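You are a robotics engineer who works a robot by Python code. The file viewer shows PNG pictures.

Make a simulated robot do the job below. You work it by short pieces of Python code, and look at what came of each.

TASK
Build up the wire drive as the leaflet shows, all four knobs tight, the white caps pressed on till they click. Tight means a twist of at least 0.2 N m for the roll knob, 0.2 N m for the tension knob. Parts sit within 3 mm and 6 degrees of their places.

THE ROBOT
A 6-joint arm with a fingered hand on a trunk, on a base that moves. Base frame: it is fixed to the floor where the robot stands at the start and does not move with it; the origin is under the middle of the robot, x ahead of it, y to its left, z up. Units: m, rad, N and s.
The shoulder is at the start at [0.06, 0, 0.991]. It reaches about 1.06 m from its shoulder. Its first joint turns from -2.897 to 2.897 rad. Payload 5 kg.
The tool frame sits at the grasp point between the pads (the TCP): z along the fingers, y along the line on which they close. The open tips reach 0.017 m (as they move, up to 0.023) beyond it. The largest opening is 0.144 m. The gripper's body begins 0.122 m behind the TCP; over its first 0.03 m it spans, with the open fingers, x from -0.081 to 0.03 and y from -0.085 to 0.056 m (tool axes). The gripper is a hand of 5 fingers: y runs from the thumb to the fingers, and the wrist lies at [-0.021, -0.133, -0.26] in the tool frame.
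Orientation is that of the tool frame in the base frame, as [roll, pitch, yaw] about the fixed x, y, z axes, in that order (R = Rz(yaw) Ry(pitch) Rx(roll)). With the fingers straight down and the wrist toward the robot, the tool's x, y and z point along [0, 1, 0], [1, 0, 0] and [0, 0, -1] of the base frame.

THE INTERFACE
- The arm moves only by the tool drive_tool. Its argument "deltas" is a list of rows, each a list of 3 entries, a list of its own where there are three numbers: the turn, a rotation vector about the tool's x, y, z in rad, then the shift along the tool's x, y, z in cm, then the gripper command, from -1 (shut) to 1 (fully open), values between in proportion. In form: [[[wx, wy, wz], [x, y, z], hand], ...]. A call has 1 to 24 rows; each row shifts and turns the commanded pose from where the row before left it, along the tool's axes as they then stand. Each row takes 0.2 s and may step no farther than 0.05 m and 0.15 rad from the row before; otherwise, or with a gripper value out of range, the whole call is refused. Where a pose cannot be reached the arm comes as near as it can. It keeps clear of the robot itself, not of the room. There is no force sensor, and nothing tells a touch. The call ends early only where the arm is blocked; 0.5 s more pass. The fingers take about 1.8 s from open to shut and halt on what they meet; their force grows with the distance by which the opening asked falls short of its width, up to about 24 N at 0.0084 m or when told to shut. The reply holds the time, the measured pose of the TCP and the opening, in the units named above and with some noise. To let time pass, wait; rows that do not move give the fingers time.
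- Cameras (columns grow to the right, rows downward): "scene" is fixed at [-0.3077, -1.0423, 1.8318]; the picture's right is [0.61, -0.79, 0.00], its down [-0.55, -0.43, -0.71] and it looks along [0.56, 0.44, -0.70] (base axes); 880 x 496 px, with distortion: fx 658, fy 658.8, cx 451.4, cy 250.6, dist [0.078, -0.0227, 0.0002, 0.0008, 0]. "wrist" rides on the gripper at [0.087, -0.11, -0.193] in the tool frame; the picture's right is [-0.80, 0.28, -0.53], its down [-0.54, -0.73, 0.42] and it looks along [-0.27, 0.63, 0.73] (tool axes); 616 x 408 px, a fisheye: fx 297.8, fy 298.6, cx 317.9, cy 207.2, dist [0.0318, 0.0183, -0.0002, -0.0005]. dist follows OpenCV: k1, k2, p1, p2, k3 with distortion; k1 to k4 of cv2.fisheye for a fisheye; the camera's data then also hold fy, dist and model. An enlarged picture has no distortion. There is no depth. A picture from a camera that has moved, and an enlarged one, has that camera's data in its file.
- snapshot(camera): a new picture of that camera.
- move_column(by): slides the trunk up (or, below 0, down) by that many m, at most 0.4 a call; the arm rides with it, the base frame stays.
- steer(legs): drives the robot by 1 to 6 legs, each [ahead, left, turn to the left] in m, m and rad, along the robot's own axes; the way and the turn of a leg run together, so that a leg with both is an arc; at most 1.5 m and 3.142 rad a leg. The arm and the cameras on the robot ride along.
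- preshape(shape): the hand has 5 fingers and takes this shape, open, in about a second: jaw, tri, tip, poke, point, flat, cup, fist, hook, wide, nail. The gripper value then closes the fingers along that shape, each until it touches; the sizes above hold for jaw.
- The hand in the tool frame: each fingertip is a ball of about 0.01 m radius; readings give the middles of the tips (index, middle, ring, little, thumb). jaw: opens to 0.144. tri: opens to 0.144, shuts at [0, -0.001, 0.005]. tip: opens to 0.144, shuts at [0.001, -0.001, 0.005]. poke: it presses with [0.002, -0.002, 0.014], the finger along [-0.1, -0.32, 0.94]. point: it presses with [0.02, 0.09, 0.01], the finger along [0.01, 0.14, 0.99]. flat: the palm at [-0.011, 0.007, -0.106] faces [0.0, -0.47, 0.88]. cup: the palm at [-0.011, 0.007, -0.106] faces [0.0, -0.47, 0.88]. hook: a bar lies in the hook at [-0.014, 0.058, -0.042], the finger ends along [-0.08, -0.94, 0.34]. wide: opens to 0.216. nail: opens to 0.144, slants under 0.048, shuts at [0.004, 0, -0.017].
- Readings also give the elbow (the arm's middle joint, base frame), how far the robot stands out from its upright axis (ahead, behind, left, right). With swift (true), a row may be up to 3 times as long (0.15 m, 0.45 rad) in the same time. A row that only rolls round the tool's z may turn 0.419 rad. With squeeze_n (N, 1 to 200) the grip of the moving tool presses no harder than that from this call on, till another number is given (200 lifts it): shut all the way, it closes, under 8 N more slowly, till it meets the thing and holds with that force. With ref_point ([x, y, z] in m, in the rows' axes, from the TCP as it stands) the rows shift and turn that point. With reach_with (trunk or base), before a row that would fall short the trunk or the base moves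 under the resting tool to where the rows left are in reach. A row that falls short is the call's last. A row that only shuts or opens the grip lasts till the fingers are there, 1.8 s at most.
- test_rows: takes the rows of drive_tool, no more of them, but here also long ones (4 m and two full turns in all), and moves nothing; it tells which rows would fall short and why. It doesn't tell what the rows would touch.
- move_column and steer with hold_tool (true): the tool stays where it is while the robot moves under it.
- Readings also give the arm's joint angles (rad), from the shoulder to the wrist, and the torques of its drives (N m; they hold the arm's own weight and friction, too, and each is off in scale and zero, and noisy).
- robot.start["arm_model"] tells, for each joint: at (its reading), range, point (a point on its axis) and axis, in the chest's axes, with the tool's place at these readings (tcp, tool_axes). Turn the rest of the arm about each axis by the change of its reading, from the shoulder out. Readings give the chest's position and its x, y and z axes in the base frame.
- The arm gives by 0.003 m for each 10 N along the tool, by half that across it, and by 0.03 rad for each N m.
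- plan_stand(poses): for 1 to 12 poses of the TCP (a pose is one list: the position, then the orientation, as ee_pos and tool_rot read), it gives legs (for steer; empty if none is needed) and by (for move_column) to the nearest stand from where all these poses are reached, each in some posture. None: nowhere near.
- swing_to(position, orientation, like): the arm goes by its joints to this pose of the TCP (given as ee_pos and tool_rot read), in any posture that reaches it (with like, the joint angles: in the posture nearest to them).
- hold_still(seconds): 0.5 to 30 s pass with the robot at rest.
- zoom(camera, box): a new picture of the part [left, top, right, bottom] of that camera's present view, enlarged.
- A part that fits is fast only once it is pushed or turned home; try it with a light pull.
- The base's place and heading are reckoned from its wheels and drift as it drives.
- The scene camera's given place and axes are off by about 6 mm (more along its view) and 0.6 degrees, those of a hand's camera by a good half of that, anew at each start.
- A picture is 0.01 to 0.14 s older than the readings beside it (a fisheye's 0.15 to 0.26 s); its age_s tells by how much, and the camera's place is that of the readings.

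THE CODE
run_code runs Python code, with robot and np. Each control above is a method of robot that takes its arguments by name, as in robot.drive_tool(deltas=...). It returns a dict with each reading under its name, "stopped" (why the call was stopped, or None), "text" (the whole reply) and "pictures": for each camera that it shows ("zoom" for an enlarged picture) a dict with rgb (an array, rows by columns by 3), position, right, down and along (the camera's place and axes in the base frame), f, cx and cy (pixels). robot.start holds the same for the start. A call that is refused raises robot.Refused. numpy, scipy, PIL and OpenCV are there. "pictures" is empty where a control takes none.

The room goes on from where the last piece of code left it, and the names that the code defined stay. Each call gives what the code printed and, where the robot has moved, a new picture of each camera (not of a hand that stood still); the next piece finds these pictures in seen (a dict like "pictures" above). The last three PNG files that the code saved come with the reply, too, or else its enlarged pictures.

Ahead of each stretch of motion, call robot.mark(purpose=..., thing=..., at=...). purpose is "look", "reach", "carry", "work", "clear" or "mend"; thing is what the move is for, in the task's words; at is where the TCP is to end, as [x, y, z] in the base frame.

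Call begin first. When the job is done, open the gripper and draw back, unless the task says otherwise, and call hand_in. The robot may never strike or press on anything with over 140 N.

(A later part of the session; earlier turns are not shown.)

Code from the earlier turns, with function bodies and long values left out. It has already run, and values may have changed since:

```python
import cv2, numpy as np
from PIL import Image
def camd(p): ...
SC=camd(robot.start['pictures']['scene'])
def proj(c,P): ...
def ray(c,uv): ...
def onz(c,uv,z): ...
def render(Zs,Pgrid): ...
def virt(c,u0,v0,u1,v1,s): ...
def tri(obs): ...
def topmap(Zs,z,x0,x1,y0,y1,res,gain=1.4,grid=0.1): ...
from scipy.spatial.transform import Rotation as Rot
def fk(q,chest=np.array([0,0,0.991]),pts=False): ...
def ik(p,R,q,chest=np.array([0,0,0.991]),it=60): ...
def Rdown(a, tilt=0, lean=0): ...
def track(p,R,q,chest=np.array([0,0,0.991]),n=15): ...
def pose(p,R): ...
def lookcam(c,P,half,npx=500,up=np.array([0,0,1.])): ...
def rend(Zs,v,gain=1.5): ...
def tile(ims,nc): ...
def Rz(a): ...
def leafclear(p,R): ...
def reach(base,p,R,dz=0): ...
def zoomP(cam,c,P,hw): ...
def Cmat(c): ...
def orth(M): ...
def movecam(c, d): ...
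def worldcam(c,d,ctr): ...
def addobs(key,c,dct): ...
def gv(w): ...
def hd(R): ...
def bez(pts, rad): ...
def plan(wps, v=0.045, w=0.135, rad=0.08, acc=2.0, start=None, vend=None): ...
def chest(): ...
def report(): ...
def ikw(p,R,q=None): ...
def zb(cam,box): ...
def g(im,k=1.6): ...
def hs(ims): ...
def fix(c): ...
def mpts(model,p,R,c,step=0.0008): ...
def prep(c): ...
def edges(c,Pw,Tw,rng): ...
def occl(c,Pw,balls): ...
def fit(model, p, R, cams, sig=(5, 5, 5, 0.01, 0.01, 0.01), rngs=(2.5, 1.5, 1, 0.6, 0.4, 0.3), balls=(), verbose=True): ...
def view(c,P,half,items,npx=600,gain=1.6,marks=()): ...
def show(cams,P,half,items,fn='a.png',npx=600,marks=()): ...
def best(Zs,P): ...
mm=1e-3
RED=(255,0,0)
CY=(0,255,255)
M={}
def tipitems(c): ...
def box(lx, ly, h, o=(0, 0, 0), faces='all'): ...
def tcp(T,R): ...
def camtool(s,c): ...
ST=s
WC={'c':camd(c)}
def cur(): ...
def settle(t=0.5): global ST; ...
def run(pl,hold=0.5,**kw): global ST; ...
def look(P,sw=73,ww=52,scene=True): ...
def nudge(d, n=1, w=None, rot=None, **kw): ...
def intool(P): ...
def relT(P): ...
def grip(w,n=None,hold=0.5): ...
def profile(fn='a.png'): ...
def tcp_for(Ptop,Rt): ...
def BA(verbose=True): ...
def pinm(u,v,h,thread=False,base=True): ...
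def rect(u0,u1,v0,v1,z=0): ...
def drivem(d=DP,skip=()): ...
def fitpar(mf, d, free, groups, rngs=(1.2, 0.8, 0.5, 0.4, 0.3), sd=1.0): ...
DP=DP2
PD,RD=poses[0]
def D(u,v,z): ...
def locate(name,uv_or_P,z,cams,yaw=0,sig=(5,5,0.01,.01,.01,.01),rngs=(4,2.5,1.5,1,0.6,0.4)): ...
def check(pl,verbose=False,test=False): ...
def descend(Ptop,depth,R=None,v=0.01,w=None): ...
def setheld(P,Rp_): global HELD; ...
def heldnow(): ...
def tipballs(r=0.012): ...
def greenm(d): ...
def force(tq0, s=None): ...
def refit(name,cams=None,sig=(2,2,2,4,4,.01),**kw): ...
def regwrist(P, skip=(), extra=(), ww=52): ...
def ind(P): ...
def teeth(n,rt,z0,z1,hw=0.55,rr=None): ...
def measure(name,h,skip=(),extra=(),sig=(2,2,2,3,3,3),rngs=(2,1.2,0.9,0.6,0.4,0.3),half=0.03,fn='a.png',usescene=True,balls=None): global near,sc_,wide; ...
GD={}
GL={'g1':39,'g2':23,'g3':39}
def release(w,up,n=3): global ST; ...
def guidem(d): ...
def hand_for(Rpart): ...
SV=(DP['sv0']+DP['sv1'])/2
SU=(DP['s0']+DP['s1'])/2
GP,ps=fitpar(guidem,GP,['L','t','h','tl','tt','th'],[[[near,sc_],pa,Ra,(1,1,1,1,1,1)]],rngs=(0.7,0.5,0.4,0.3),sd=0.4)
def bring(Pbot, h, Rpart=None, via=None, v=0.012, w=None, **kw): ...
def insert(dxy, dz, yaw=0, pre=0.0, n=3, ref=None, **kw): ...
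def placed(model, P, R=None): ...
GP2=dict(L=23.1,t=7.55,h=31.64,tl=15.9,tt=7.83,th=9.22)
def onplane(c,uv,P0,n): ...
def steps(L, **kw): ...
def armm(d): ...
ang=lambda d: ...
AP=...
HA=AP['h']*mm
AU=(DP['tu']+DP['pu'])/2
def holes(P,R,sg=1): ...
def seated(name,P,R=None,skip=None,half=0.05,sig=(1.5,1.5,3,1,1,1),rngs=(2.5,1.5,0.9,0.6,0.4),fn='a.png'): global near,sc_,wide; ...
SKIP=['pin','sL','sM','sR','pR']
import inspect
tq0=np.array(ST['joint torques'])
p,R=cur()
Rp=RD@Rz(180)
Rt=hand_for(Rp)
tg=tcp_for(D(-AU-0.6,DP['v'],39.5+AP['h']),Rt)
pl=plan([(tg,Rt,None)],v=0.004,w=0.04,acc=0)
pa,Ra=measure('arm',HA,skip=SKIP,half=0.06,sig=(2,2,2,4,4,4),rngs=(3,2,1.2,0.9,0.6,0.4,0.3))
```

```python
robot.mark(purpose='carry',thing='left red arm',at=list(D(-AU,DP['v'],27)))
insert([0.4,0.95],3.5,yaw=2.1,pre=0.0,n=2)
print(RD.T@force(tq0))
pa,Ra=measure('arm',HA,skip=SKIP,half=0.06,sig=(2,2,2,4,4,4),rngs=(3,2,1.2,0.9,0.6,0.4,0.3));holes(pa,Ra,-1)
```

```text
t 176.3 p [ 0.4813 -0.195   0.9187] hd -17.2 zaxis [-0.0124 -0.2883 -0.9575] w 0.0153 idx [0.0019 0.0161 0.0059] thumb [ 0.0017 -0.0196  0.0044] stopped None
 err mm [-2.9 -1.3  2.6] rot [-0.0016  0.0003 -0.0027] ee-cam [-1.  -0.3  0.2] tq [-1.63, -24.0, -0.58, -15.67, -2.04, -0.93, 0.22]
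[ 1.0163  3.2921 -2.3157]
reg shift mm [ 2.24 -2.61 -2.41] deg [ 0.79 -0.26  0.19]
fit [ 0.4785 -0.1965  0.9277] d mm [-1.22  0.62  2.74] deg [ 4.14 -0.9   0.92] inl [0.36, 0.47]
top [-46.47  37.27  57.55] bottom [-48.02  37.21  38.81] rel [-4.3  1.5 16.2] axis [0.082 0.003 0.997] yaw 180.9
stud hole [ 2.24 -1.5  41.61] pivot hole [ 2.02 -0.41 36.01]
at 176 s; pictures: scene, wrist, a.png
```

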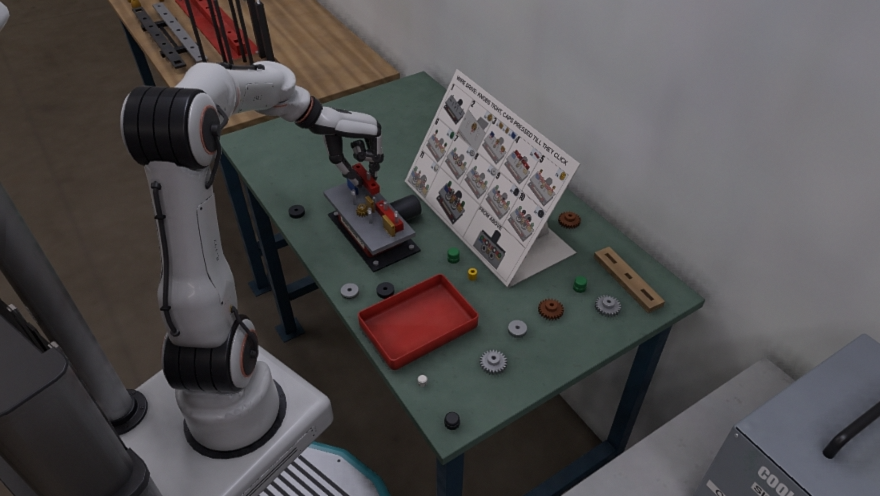

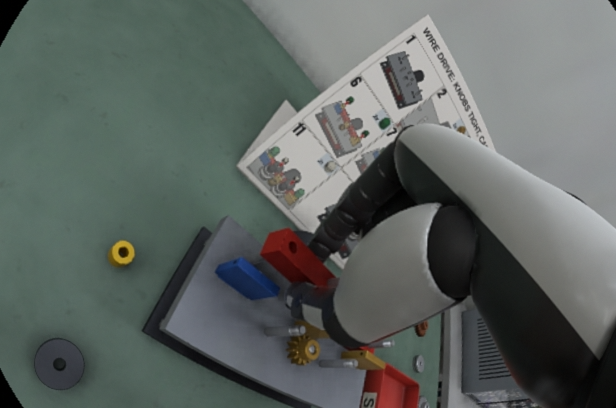

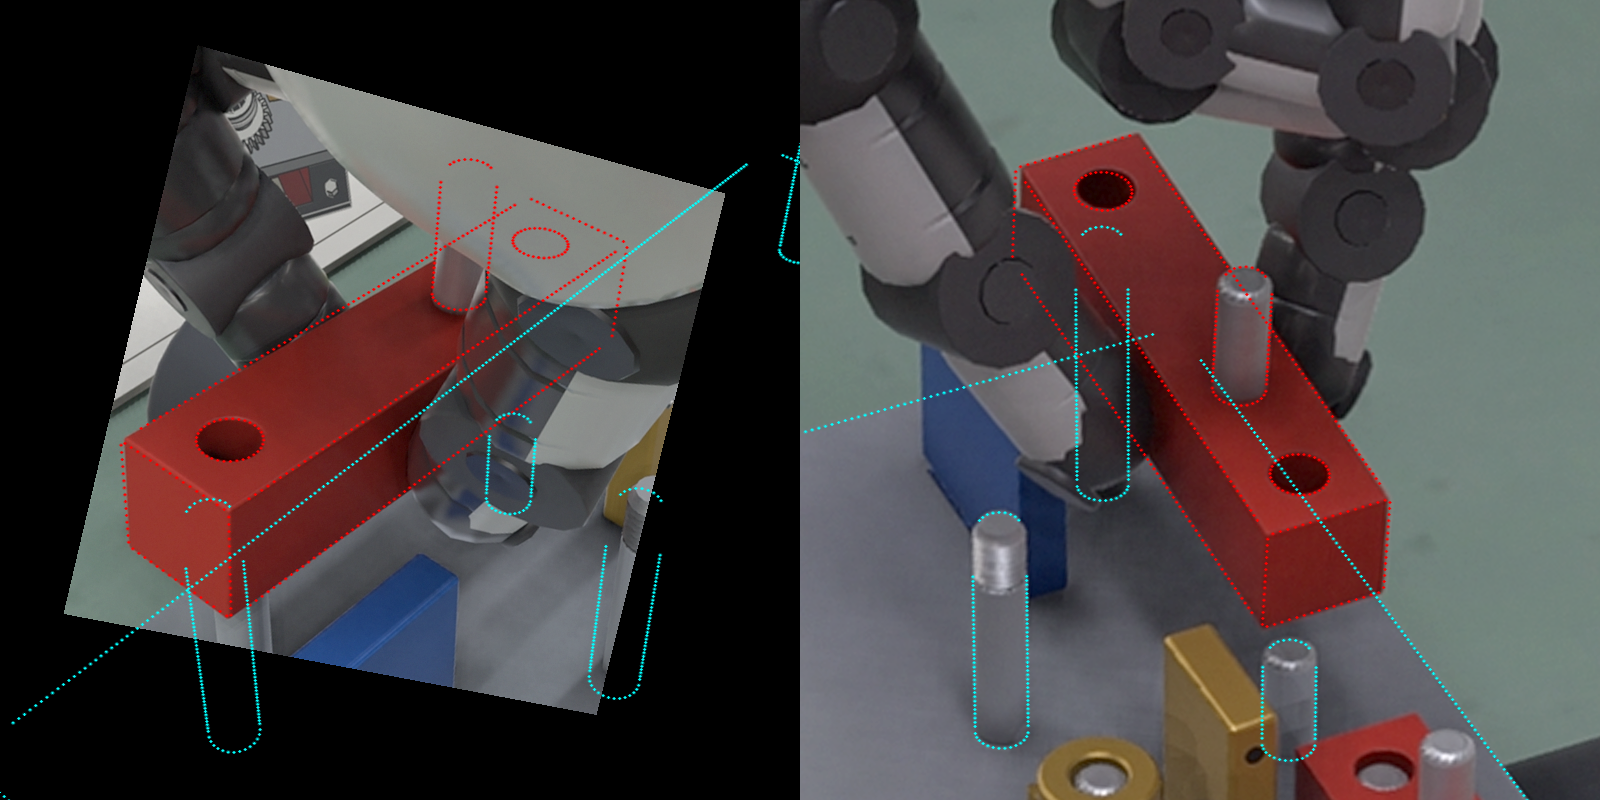

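```python
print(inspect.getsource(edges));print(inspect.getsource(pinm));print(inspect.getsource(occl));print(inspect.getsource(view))
print({k:(len(v)) for k,v in M.items()})
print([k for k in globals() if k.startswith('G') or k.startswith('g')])
for k in ['g1','g2','g3']:
    A=np.array([it[1] for it in M[k] if it[0]=='l']+[it[2] for it in M[k] if it[0]=='l']);print(k,A.min(0)*1e3,A.max(0)*1e3)
zs=fix(zoomP('scene',fix(SC),D(-DP['ru'],0,38),30))
zs2=fix(zoomP('scene',fix(SC),D(DP['tu'],DP['v'],38),30))
Image.fromarray(np.hstack([view(zs,D(-DP['ru'],0,33),0.012,[],700),view(zs2,D(DP['tu'],DP['v'],40),0.012,[],700)])).save('a.png')
```

```text
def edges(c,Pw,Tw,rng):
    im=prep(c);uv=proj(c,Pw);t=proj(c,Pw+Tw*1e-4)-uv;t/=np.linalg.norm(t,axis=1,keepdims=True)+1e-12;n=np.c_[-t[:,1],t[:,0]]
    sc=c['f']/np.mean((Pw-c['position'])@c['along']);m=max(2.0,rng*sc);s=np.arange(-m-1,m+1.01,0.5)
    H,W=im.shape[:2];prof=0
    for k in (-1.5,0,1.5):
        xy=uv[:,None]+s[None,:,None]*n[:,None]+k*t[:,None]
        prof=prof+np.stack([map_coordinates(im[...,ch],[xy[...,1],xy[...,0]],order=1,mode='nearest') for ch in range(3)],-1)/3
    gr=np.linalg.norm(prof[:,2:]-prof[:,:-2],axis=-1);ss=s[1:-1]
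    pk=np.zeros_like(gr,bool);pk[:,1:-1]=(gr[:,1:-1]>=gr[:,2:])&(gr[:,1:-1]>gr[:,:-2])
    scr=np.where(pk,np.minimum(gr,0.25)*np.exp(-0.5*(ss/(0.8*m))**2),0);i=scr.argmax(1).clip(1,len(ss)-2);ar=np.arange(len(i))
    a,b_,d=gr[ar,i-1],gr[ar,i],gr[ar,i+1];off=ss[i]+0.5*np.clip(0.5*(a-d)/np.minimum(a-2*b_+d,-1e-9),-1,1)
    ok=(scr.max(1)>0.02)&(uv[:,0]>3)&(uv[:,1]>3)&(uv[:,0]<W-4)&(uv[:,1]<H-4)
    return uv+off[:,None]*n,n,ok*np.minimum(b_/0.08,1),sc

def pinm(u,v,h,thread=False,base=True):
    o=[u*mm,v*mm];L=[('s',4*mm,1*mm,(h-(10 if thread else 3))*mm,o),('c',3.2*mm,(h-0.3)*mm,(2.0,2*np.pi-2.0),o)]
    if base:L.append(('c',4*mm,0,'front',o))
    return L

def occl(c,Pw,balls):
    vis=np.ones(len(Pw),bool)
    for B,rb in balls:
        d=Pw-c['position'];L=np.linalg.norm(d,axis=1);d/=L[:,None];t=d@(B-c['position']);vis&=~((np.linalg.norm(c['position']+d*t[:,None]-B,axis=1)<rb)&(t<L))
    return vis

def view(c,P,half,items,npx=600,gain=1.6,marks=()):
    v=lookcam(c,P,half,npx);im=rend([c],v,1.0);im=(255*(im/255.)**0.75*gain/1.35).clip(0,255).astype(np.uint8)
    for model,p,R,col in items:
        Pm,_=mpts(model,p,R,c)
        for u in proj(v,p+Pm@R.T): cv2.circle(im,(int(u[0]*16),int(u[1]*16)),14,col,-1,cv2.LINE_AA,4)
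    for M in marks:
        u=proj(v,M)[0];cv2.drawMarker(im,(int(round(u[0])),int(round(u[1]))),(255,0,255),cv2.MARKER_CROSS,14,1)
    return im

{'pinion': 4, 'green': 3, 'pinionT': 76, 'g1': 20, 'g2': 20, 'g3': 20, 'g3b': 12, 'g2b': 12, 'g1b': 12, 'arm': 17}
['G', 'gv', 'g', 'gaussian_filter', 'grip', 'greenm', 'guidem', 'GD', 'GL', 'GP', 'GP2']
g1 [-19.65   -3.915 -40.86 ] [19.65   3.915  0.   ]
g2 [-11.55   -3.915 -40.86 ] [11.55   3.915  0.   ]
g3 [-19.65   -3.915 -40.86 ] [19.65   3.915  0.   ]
at 176 s; pictures: a.png
```

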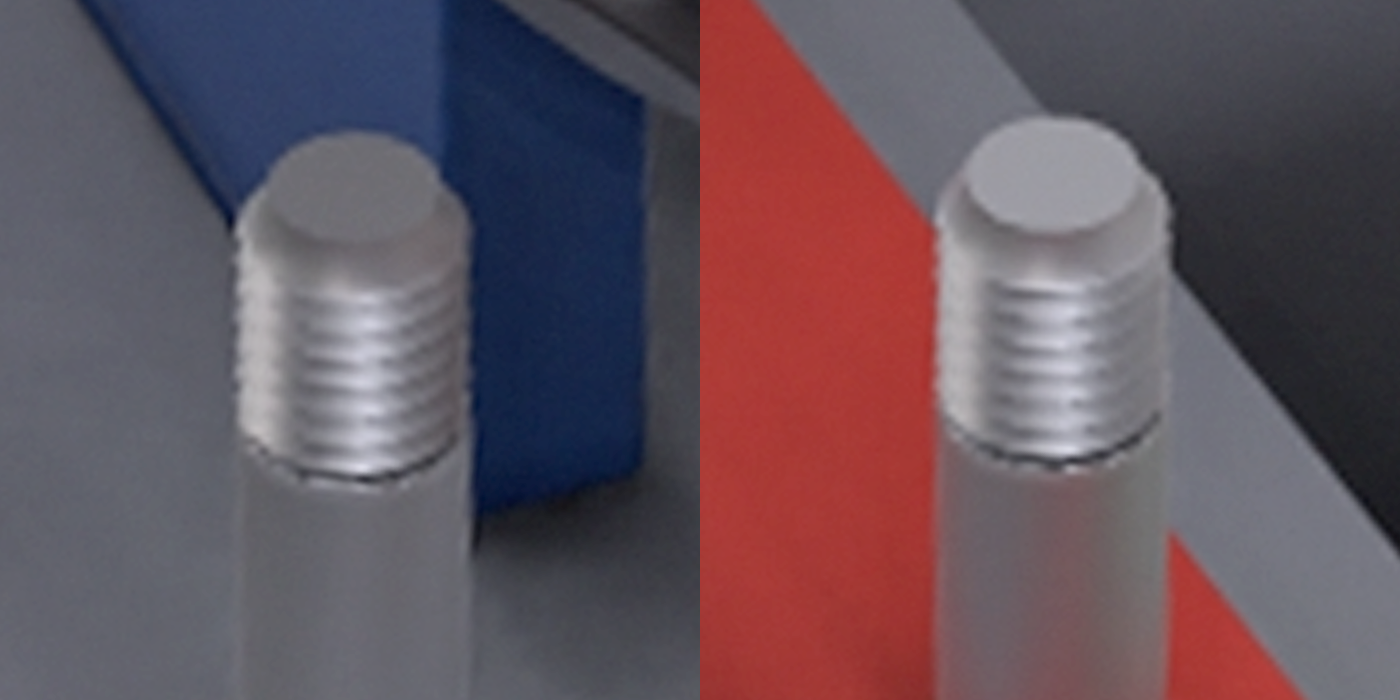

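```python
print(GD,GL,GP,GP2)
def score(model,p,R,c,balls,rng=0.6):
    Pm,Tm=mpts(model,p,R,c);Pw=p+Pm@R.T;e,n,w,sc=edges(c,Pw,Tm@R.T,rng*1e-3);w=w*occl(c,Pw,balls)
    r=((proj(c,Pw)-e)*n).sum(1)/sc*1e3
    return float((w*np.exp(-0.5*(r/0.25)**2)).sum())
def regwrist(P,skip=(),extra=(),ww=52):
    # wrist pictures, with the camera's pose corrected on the drive's edges (several starts)
    c0=fix(WC['c']);near=fix(zoomP('wrist',c0,P,ww));wide=fix(zoomP('wrist',c0,D(0,15,10),125))
    mdl=drivem(DP,skip)+list(extra);bl=tipballs();res=[]
    for off in ([0,0,0],[-2.5,-0.5,1.2],[-2.5,2,1.2],[-2.5,-3,1.2],[-4,-1,3]):
        p_,R_=fit(mdl,PD+np.array(off)*mm,RD,[wide],sig=(3,3,3,.2,.2,.2),rngs=(3,2,1.2,0.7),balls=bl,verbose=False)
        res.append((score(mdl,p_,R_,wide,bl)+score(mdl,p_,R_,near,bl),p_,R_))
    res.sort(key=lambda r:-r[0]);_,p_,R_=res[0]
    p_,R_=fit(mdl,p_,R_,[wide,near],sig=(2,2,2,.3,.3,.3),rngs=(1,0.6,0.4,0.3),balls=bl,verbose=False)
    dR=RD@R_.T;cor=lambda c:{**c,'position':PD+dR@(c['position']-p_),'right':dR@c['right'],'down':dR@c['down'],'along':dR@c['along']}
    sh=PD+dR@(np.array(P)-p_)-P;print('reg shift mm',(sh*1e3).round(2),'deg',np.degrees(Rot.from_matrix(dR).as_rotvec()).round(2),'scores',[round(r[0]) for r in res])
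    WC['c']={**cor(WC['c'])}
    return cor(near),cor(wide)
import time
I3=np.eye(3)
EXTRA=placed(box(39.3*mm,7.7*mm,31.6*mm),np.array([-SU,SV,31.6])*mm)+placed(box(39.3*mm,7.7*mm,31.6*mm),np.array([SU,SV,31.6])*mm)+placed(box(23.1*mm,7.7*mm,31.6*mm),np.array([0,SV,31.6])*mm)
t0=time.time()
settle(0.5) if False else WC.__setitem__('c',camd(robot.snapshot(camera='wrist')['pictures']['wrist']))
near,wide=regwrist(D(-AU,DP['v'],48),SKIP,EXTRA);print(time.time()-t0)
sc_=fix(zoomP('scene',fix(SC),D(-AU,DP['v'],55),73))
R0=RD@Rot.from_rotvec([0,np.radians(4),0]).as_matrix()@Rz(180);P0=D(-48.5,38.2,55.5)
pa,Ra=fit(M['arm'],P0,R0,[near,sc_],sig=(3,3,3,5,5,5),rngs=(3,2,1.2,0.9,0.6,0.4,0.3),balls=tipballs(0.0105))
print('top',ind(pa).round(2),'rel',relT(pa).round(1),'axis',(RD.T@Ra[:,2]).round(3),'yaw %.1f'%(hd(Ra)-hd(RD)));holes(pa,Ra,-1)
show([near,sc_],pa-[0,0,0.013],0.06,[(M['arm'],pa,Ra,RED),(drivem(DP,SKIP)+EXTRA,PD,RD,CY)],npx=800)
show([wide],D(0,15,10),0.14,[(drivem(DP,SKIP)+EXTRA,PD,RD,CY)],npx=1000,fn='b.png')
```

```text
{'g1': (None, array([ 0.7001, -0.7049,  0.8475]), array([[-0.4099,  0.9121,  0.    ],
       [-0.9121, -0.4099, -0.    ],
       [ 0.    , -0.    ,  1.    ]])), 'g2': (None, array([ 0.676 , -0.7589,  0.8475]), array([[-0.4093,  0.9124,  0.    ],
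       [-0.9124, -0.4093, -0.    ],
       [-0.    , -0.    ,  1.    ]])), 'g3': (None, array([ 0.6516, -0.813 ,  0.8475]), array([[-0.4091,  0.9125,  0.    ],
       [-0.9125, -0.4091, -0.    ],
       [ 0.    , -0.    ,  1.    ]]))} {'g1': 39, 'g2': 23, 'g3': 39} {'L': np.float64(39.3), 't': np.float64(7.52), 'h': np.float64(31.64), 'tl': np.float64(31.8), 'tt': np.float64(7.83), 'th': np.float64(9.22)} {'L': 23.1, 't': 7.55, 'h': 31.64, 'tl': 15.9, 'tt': 7.83, 'th': 9.22}
reg shift mm [ 3.44  1.26 -2.07] deg [ 0.11 -0.04  0.06] scores [879, 879, 879, 543, 528]
5.185070514678955
fit [ 0.4807 -0.1944  0.9255] d mm [ 0.64  0.48 -0.18] deg [ 0.64 -0.43  0.41] inl [0.43, 0.7]
top [-49.16  38.66  55.32] rel [-3.3 -0.2 13.7] axis [ 0.083 -0.003  0.997] yaw 180.4
stud hole [-0.46  0.29 39.41] pivot hole [-0.67  0.8  33.77]
at 176 s; pictures: a.png, b.png
```

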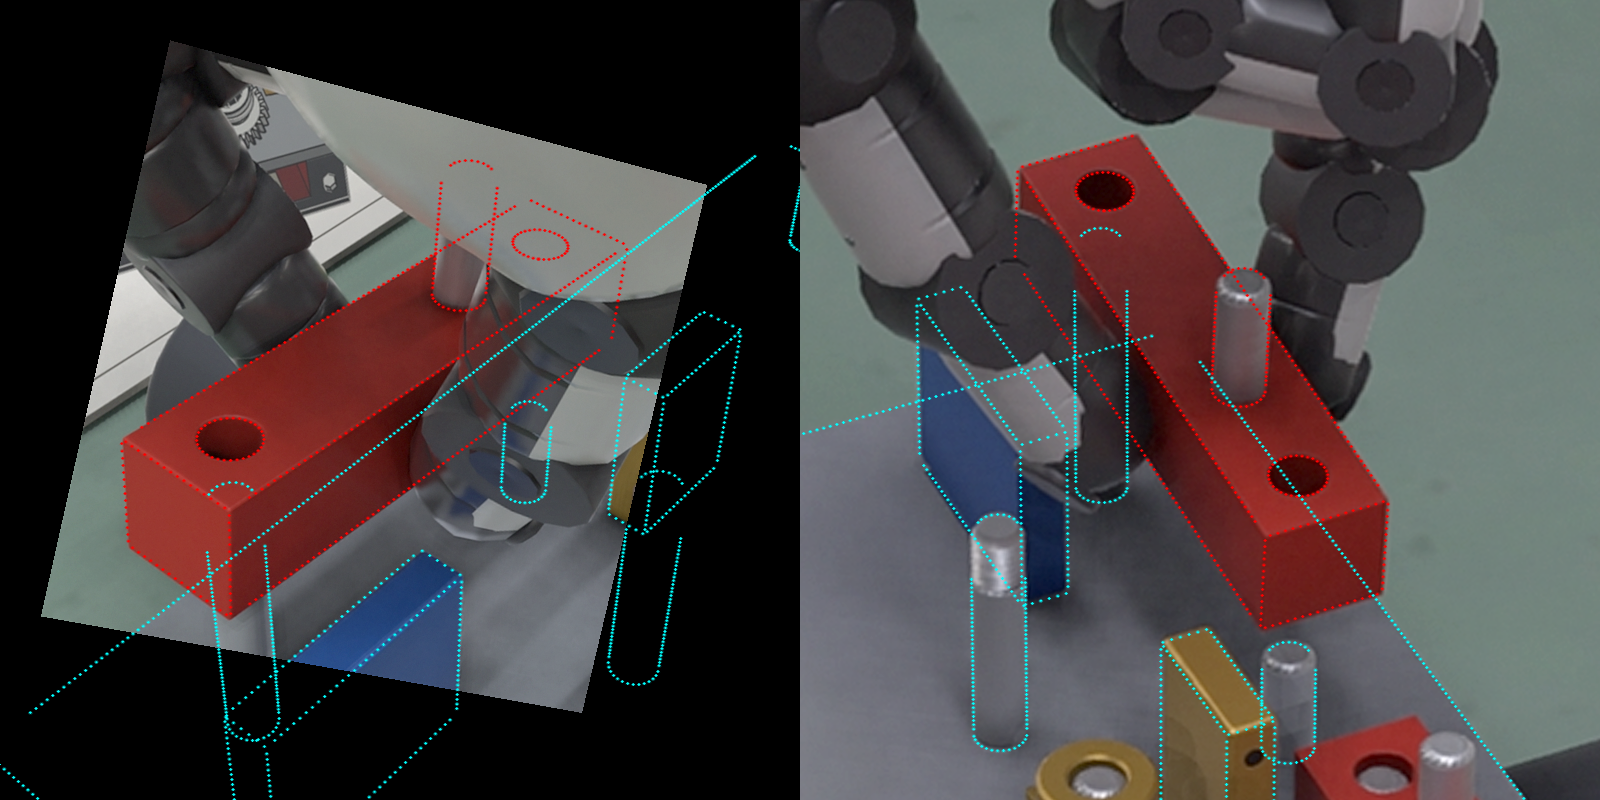

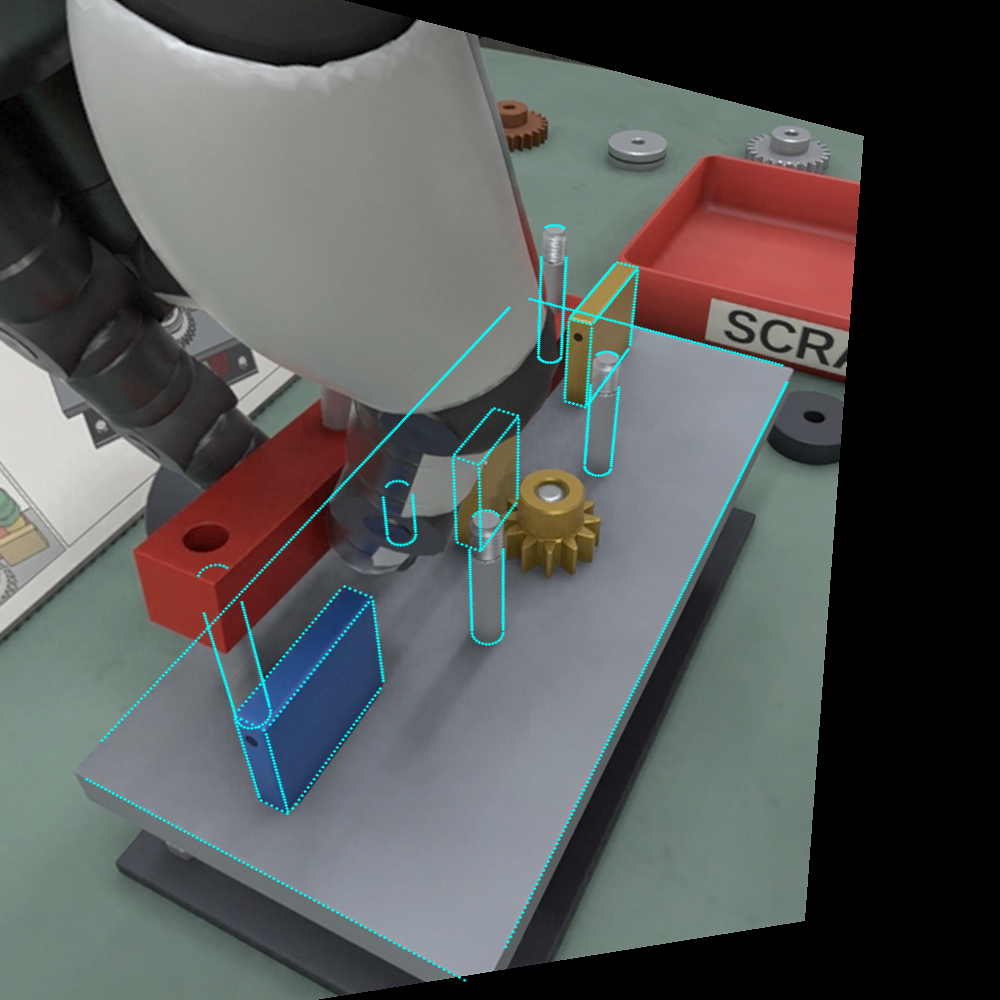

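```python
setheld(pa,Ra)
robot.mark(purpose='mend',thing='left red arm',at=list(D(-AU,DP['v'],46)))
Rp=RD@Rot.from_rotvec([0,np.radians(-0.7),0]).as_matrix()@Rz(180);Rt=hand_for(Rp)
hole=D(-DP['tu']+0.35,DP['v']+0.0,40.0)
tg=tcp_for(hole-Rp@np.array([AP['s']*mm,0,-HA]),Rt)
pl=plan([(tg,Rt,None)],v=0.004,w=0.04,acc=0);print(len(pl['rows']));check(pl)
run(pl)
print(RD.T@force(tq0))
pa,Ra=measure('arm',HA,skip=SKIP,extra=EXTRA,half=0.06,sig=(2,2,2,4,4,4),rngs=(3,2,1.2,0.9,0.6,0.4,0.3));holes(pa,Ra,-1)
```

```text
3
rows 3 ikerr 0.0000 maxdq 0.04 sv 0.114 q4 1.82..1.86 q [-0.62  0.25  0.    1.82 -1.27  1.27  0.92] leaf ('tip', np.float64(0.142))
t 177.8 p [ 0.4815 -0.1923  0.9206] hd -17.1 zaxis [-0.0453 -0.3683 -0.9286] w 0.0152 idx [0.0019 0.0161 0.0059] thumb [ 0.0017 -0.0196  0.0044] stopped None
 err mm [-2.8  1.2  0.2] rot [ 0.0023  0.0005 -0.0005] ee-cam [-1.6 -2.  -0.2] tq [-0.69, -25.22, -0.36, -14.99, -2.36, -0.63, 0.18]
[-1.2328  3.4466 -4.0685]
reg shift mm [ 2.91 -0.65 -1.24] deg [-0.06 -0.02  0.06] scores [966, 965, 965, 965, 965]
fit [ 0.4806 -0.1927  0.9282] d mm [-0.05  0.1  -0.17] deg [ 0.36 -0.31 -0.59] inl [0.47, 0.68]
top [-50.71  38.05  58.02] bottom [-50.64  38.1   39.22] rel [-2.9  1.1 13.6] axis [-0.003 -0.003  1.   ] yaw 179.4
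stud hole [-0.5   0.26 39.1 ] pivot hole [-0.49 -0.4  39.33]
at 178 s; pictures: scene, wrist, a.png
```

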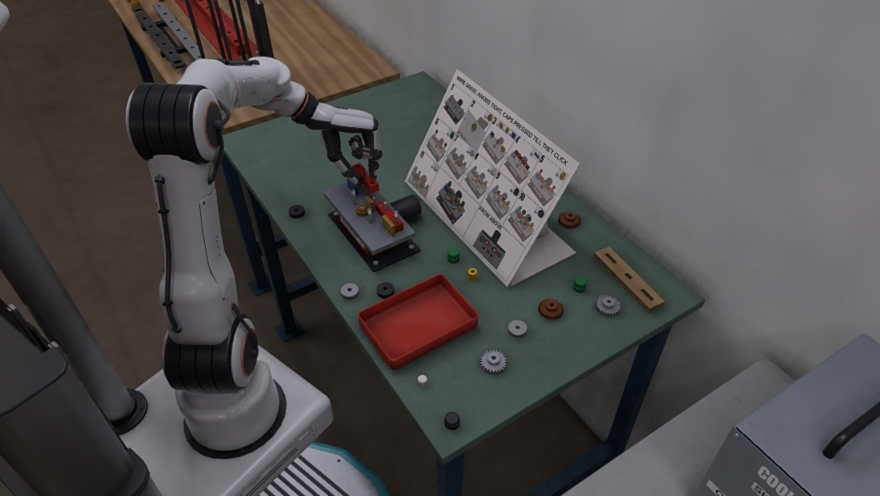

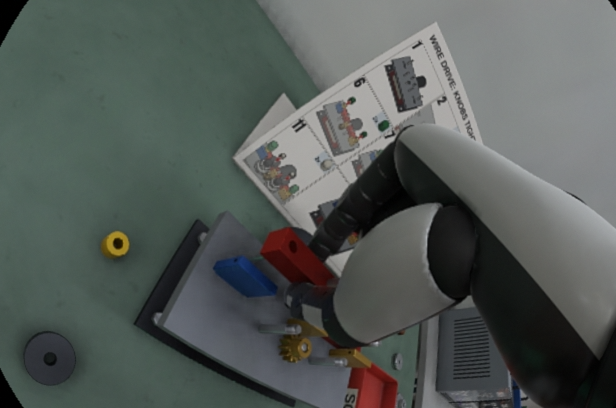

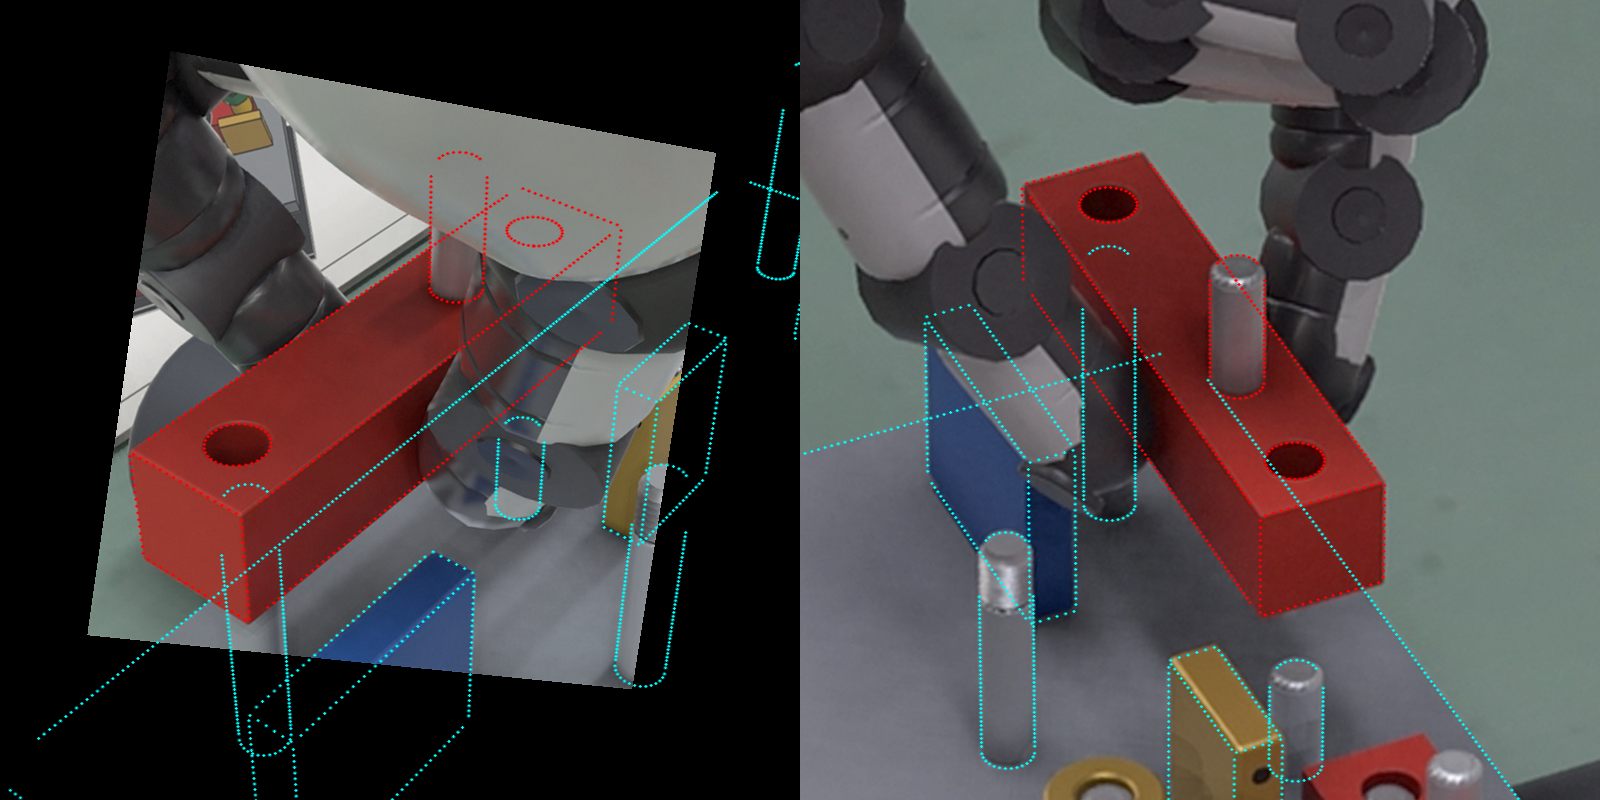

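```python
tq0=np.array(ST['joint torques'])
steps([[0.55,-0.3,-0.2],[0.45,-0.2,-1.0]])
print(RD.T@force(tq0))
pa,Ra=measure('arm',HA,skip=SKIP,extra=EXTRA,half=0.06,sig=(2,2,2,4,4,4),rngs=(3,2,1.2,0.9,0.6,0.4,0.3));holes(pa,Ra,-1);print('tcp',ind(cur()[0]))
```

```text
t 179.0 p [ 0.4814 -0.194   0.9203] hd -17.1 zaxis [-0.0432 -0.3704 -0.9279] w 0.0139 idx [0.0004 0.016  0.0061] thumb [ 0.0019 -0.0196  0.0043] stopped None
 err mm [-2.2 -0.2  2.2] rot [-0.0012 -0.0017 -0.0005] ee-cam [-1.9  0.9  0.1] tq [0.67, -24.83, -0.26, -14.4, -2.57, -0.15, 0.0]
[-2.5608 -0.6689  0.2466]
reg shift mm [ 2.48  0.55 -1.95] deg [0.09 0.06 0.07] scores [958, 958, 958, 958, 958]
fit [ 0.4803 -0.194   0.927 ] d mm [ 0.28 -0.75 -0.17] deg [ 1.84 -0.34  0.01] inl [0.43, 0.69]
top [-49.46  38.2   56.87] bottom [-50.02  38.17  38.08] rel [-2.6  0.4 13.4] axis [0.03  0.001 1.   ] yaw 179.5
stud hole [ 0.14  0.3  39.09] pivot hole [ 0.13 -0.29 37.07]
tcp [-51.038   41.4417  48.2504]
at 179 s; pictures: scene, wrist, a.png
```

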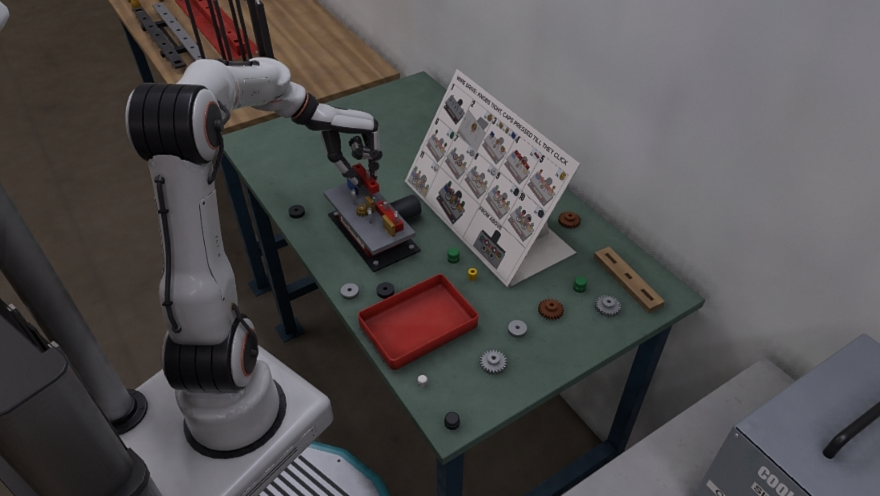

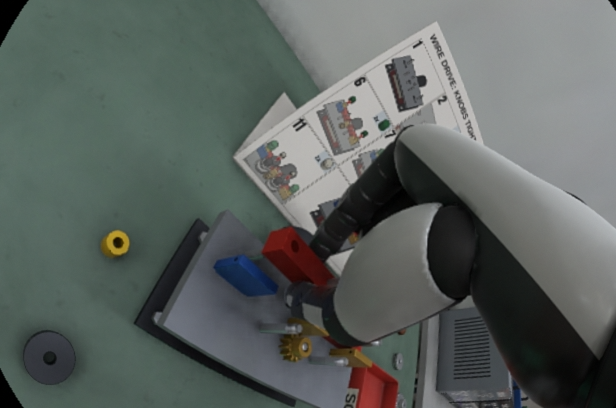

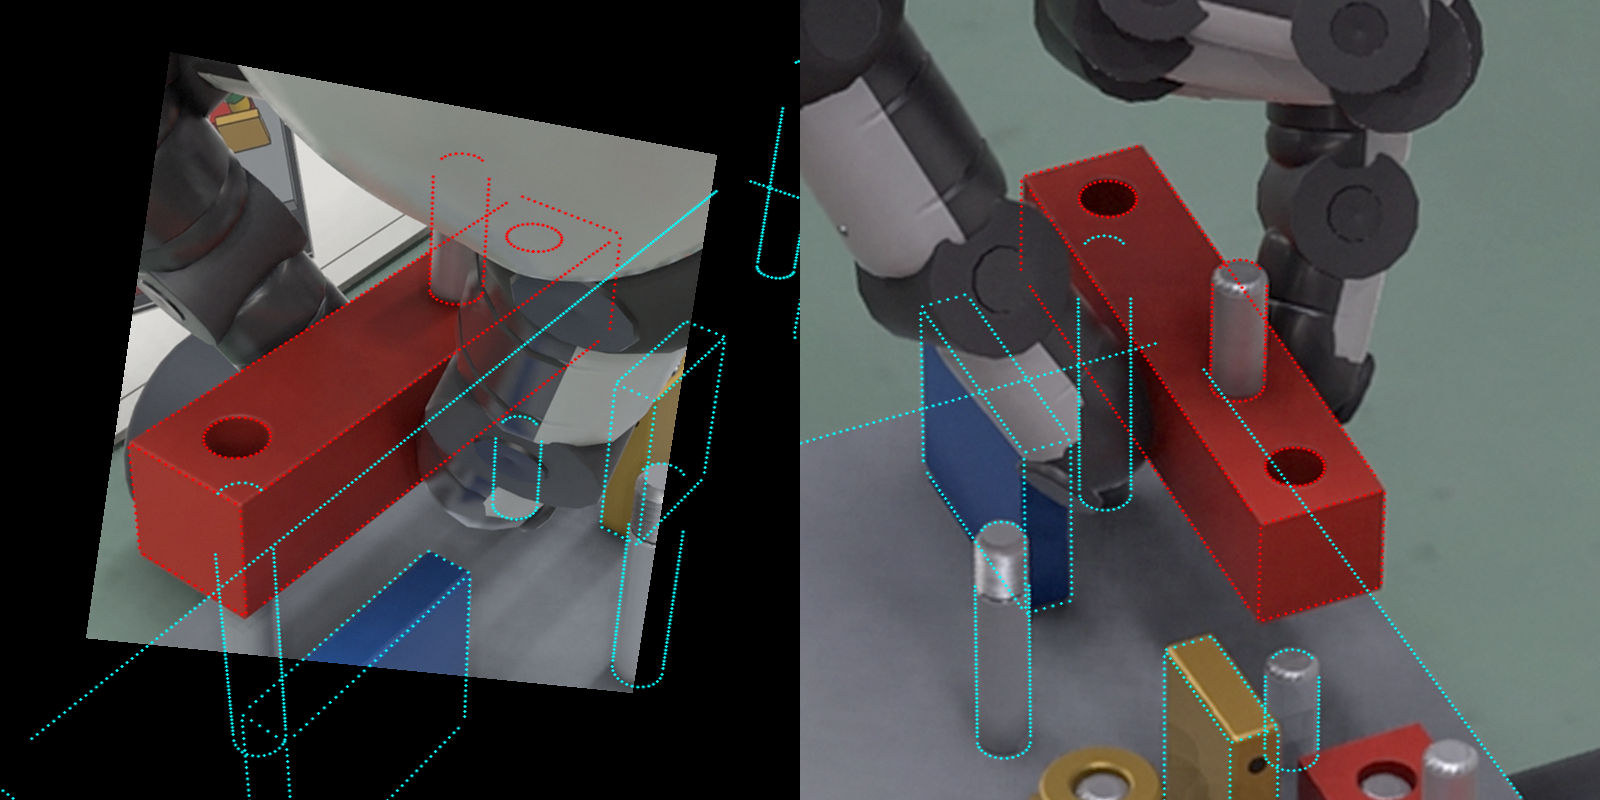

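```python
def small(P,dxy,dz,yaw=0,tilt=0,n=2,**kw):
    # small shift (drive axes, mm) with a turn about point P (yaw about z, tilt about v), in n rows
    p,R=cur();Q=Rot.from_rotvec(RD@np.radians([0,tilt,yaw])).as_matrix();R1=Q@R
    p1=P+Q@(p-P)+RD@np.array([dxy[0],dxy[1],dz])*mm
    nudge(p1-p,n,rot=Rot.from_matrix(Q).as_rotvec(),**kw)
small(pa,[-0.3,-0.8],-0.6,yaw=1.5,n=3)
print(RD.T@force(tq0))
pa,Ra=measure('arm',HA,skip=SKIP,extra=EXTRA,half=0.06,sig=(2,2,2,4,4,4),rngs=(3,2,1.2,0.9,0.6,0.4,0.3));holes(pa,Ra,-1);print('tcp',ind(cur()[0]))
```

```text
t 180.2 p [ 0.4808 -0.193   0.9194] hd -15.9 zaxis [-0.0359 -0.3751 -0.9263] w 0.0134 idx [0.0004 0.016  0.0061] thumb [ 0.0019 -0.0196  0.0043] stopped None
 err mm [-2.4 -0.2  1.6] rot [-0.0058 -0.0003 -0.0059] ee-cam [-2.1 -1.5 -0.2] tq [1.22, -25.54, -0.71, -14.18, -2.55, 0.11, -0.04]
[-3.9798 -0.0524 -0.9957]
reg shift mm [ 1.89 -0.35 -1.62] deg [ 0.08 -0.09  0.12] scores [952, 952, 952, 952, 952]
fit [ 0.4795 -0.1935  0.9263] d mm [ 0.4   0.4  -0.12] deg [-1.57  0.39 -1.37] inl [0.48, 0.65]
top [-49.63  37.26  56.17] bottom [-49.59  37.33  37.37] rel [-2.2  0.8 13.3] axis [-0.002 -0.004  1.   ] yaw 179.4
stud hole [ 0.55 -0.5  37.29] pivot hole [ 0.57 -1.19 37.44]
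tcp [-50.743   40.2431  47.675 ]
at 180 s; pictures: scene, wrist, a.png
```

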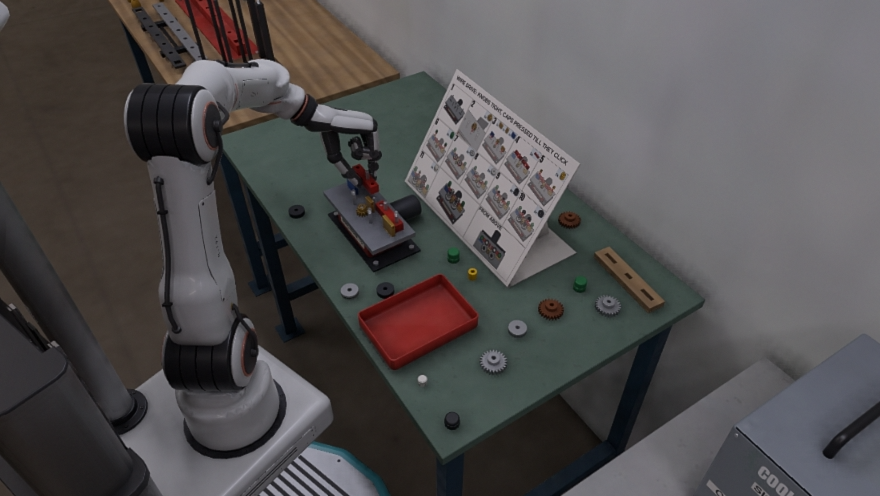

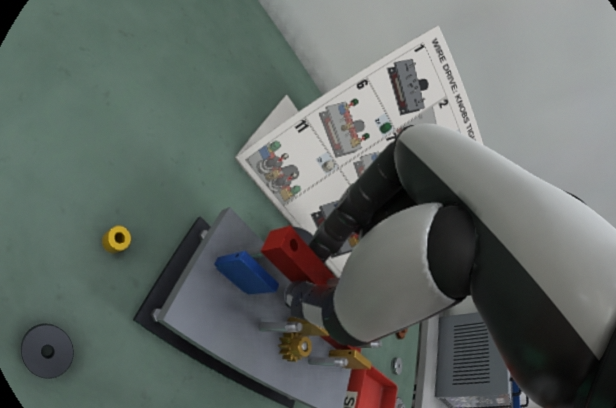

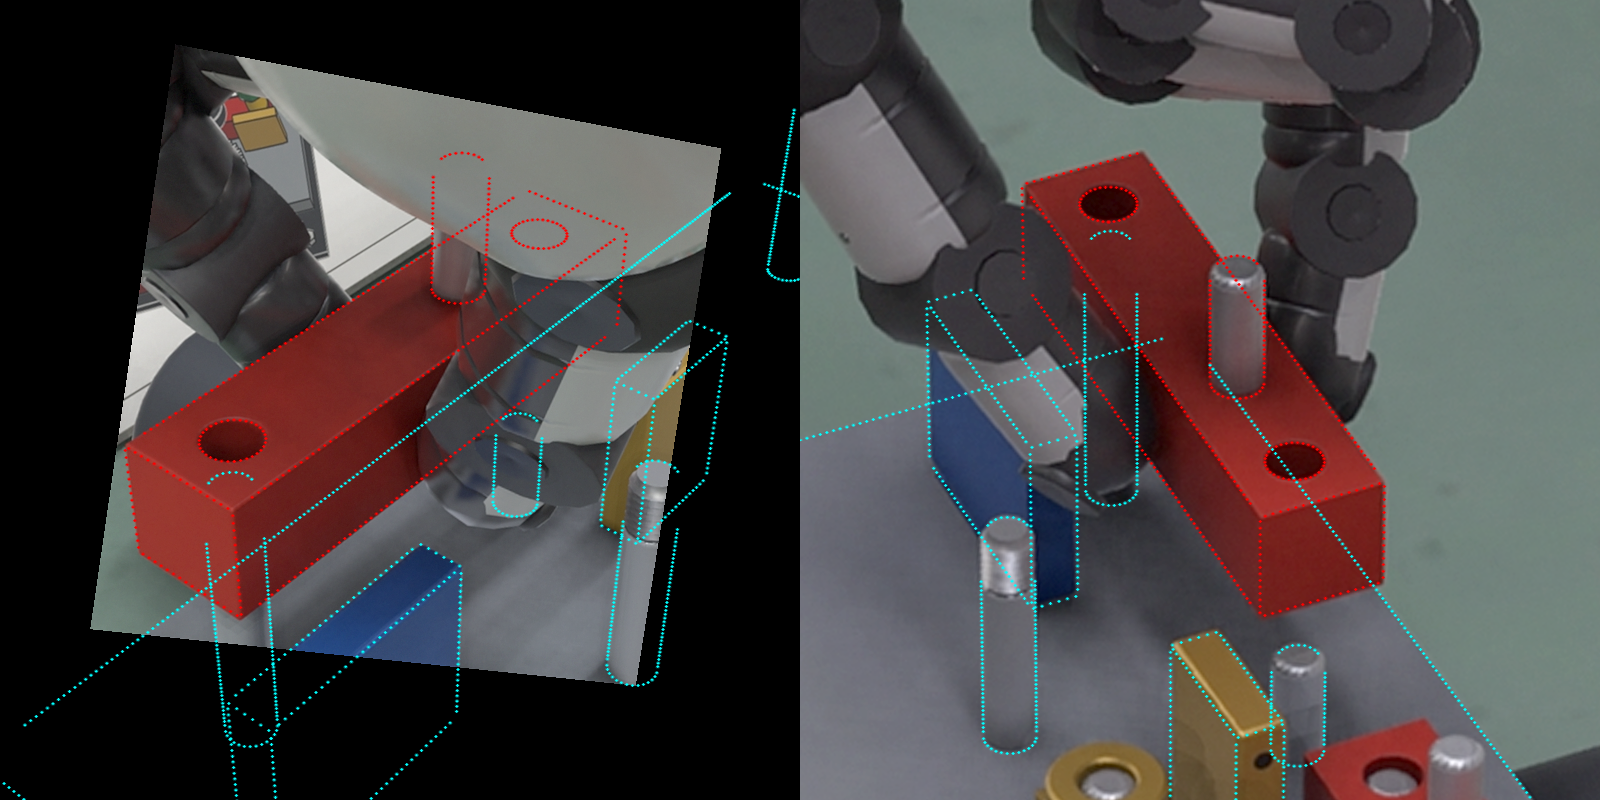

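```python
robot.mark(purpose='carry',thing='left red arm',at=list(D(-AU,DP['v'],27)))
steps([[-0.7,0.6,-1.0],[-0.1,0.1,-2.2],[0,0,-3]])
print(RD.T@force(tq0))
pa,Ra=measure('arm',HA,skip=SKIP,extra=EXTRA,half=0.06,sig=(2,2,2,4,4,4),rngs=(3,2,1.2,0.9,0.6,0.4,0.3));holes(pa,Ra,-1);print('tcp',ind(cur()[0]))
```

```text
t 181.7 p [ 0.4808 -0.194   0.9124] hd -15.8 zaxis [-0.0335 -0.3747 -0.9265] w 0.0133 idx [0.0004 0.016  0.0061] thumb [ 0.001  -0.0184  0.0044] stopped None
 err mm [-2.7 -1.2  0.8] rot [-0.0008 -0.0002 -0.0004] ee-cam [-0.9 -0.1 -0.2] tq [0.67, -25.3, -0.6, -14.46, -2.53, 0.16, -0.04]
[-3.3406  0.3898 -0.962 ]
reg shift mm [ 3.47  0.43 -1.58] deg [0.06 0.07 0.  ] scores [959, 959, 959, 959, 393]
fit [ 0.481  -0.194   0.9194] d mm [-0.13 -0.23  0.08] deg [0.24 0.48 1.51] inl [0.48, 0.67]
top [-49.66  38.88  49.23] bottom [-49.64  38.76  30.43] rel [-2.4  0.5 13.4] axis [-0.001  0.006  1.   ] yaw 180.9
stud hole [ 0.5   0.05 30.4 ] pivot hole [ 0.51  1.13 30.47]
tcp [-51.0286  41.9074  40.6565]
at 182 s; pictures: scene, wrist, a.png
```

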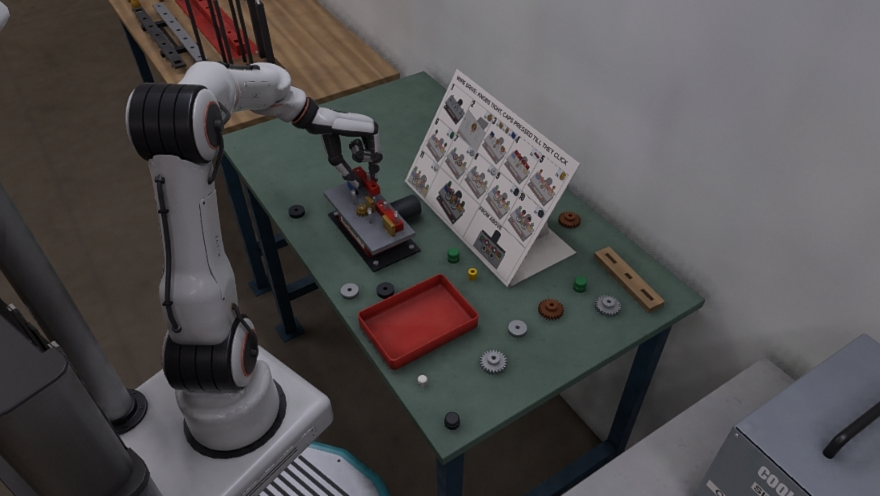

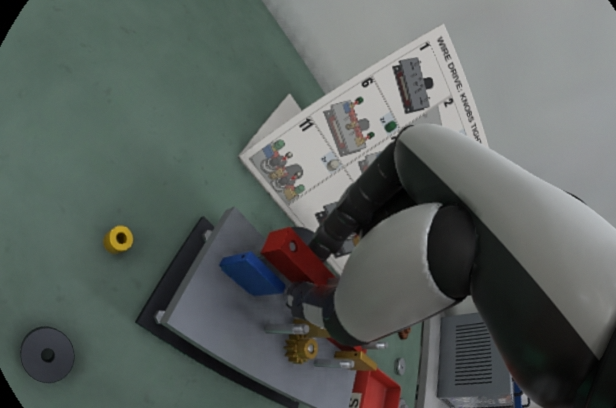

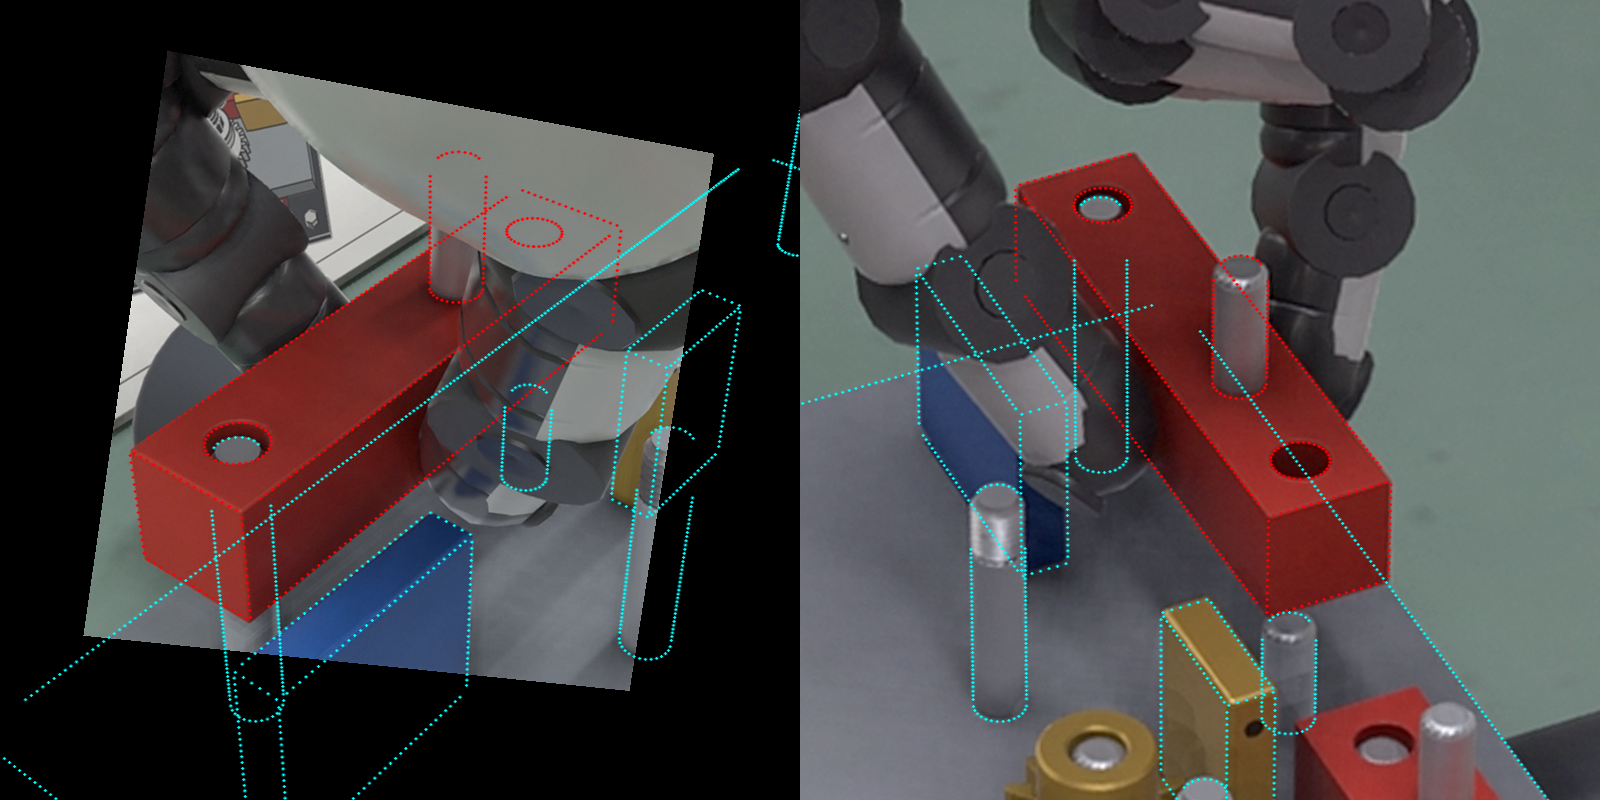

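```python
tq0=np.array(ST['joint torques'])
steps([[-0.4,-0.4,-2.5],[-0.15,-0.15,-4.2],[0,0,-4]])
print(RD.T@force(tq0))
pa,Ra=measure('arm',HA,skip=SKIP,extra=EXTRA,half=0.06,sig=(2,2,2,4,4,4),rngs=(3,2,1.2,0.9,0.6,0.4,0.3));holes(pa,Ra,-1);print('tcp',ind(cur()[0]))
```

```text
t 183.2 p [ 0.4803 -0.1939  0.9042] hd -15.8 zaxis [-0.0335 -0.3753 -0.9263] w 0.0131 idx [0.0004 0.016  0.0061] thumb [ 0.001  -0.0184  0.0044] stopped None
 err mm [-3.6 -1.1  4.2] rot [-0.0017 -0.0019 -0.0017] ee-cam [-0.7  0.7 -1. ] tq [-0.2, -24.83, -0.37, -13.57, -2.09, 0.19, 0.0]
[0.5039 1.7841 1.0073]
reg shift mm [ 2.91  0.67 -2.49] deg [ 0.   -0.04  0.08] scores [947, 947, 946, 946, 529]
fit [ 0.4801 -0.1938  0.9106] d mm [ 0.17 -0.15  0.25] deg [ 0.05  0.23 -0.24] inl [0.38, 0.62]
top [-49.54  37.98  40.45] bottom [-49.5   37.84  21.65] rel [-2.2  0.4 13.6] axis [-0.002  0.008  1.   ] yaw 180.7
stud hole [ 0.64 -0.73 21.57] pivot hole [ 0.66  0.06 21.72]
tcp [-50.991   40.8286  31.6267]
at 183 s; pictures: scene, wrist, a.png
```

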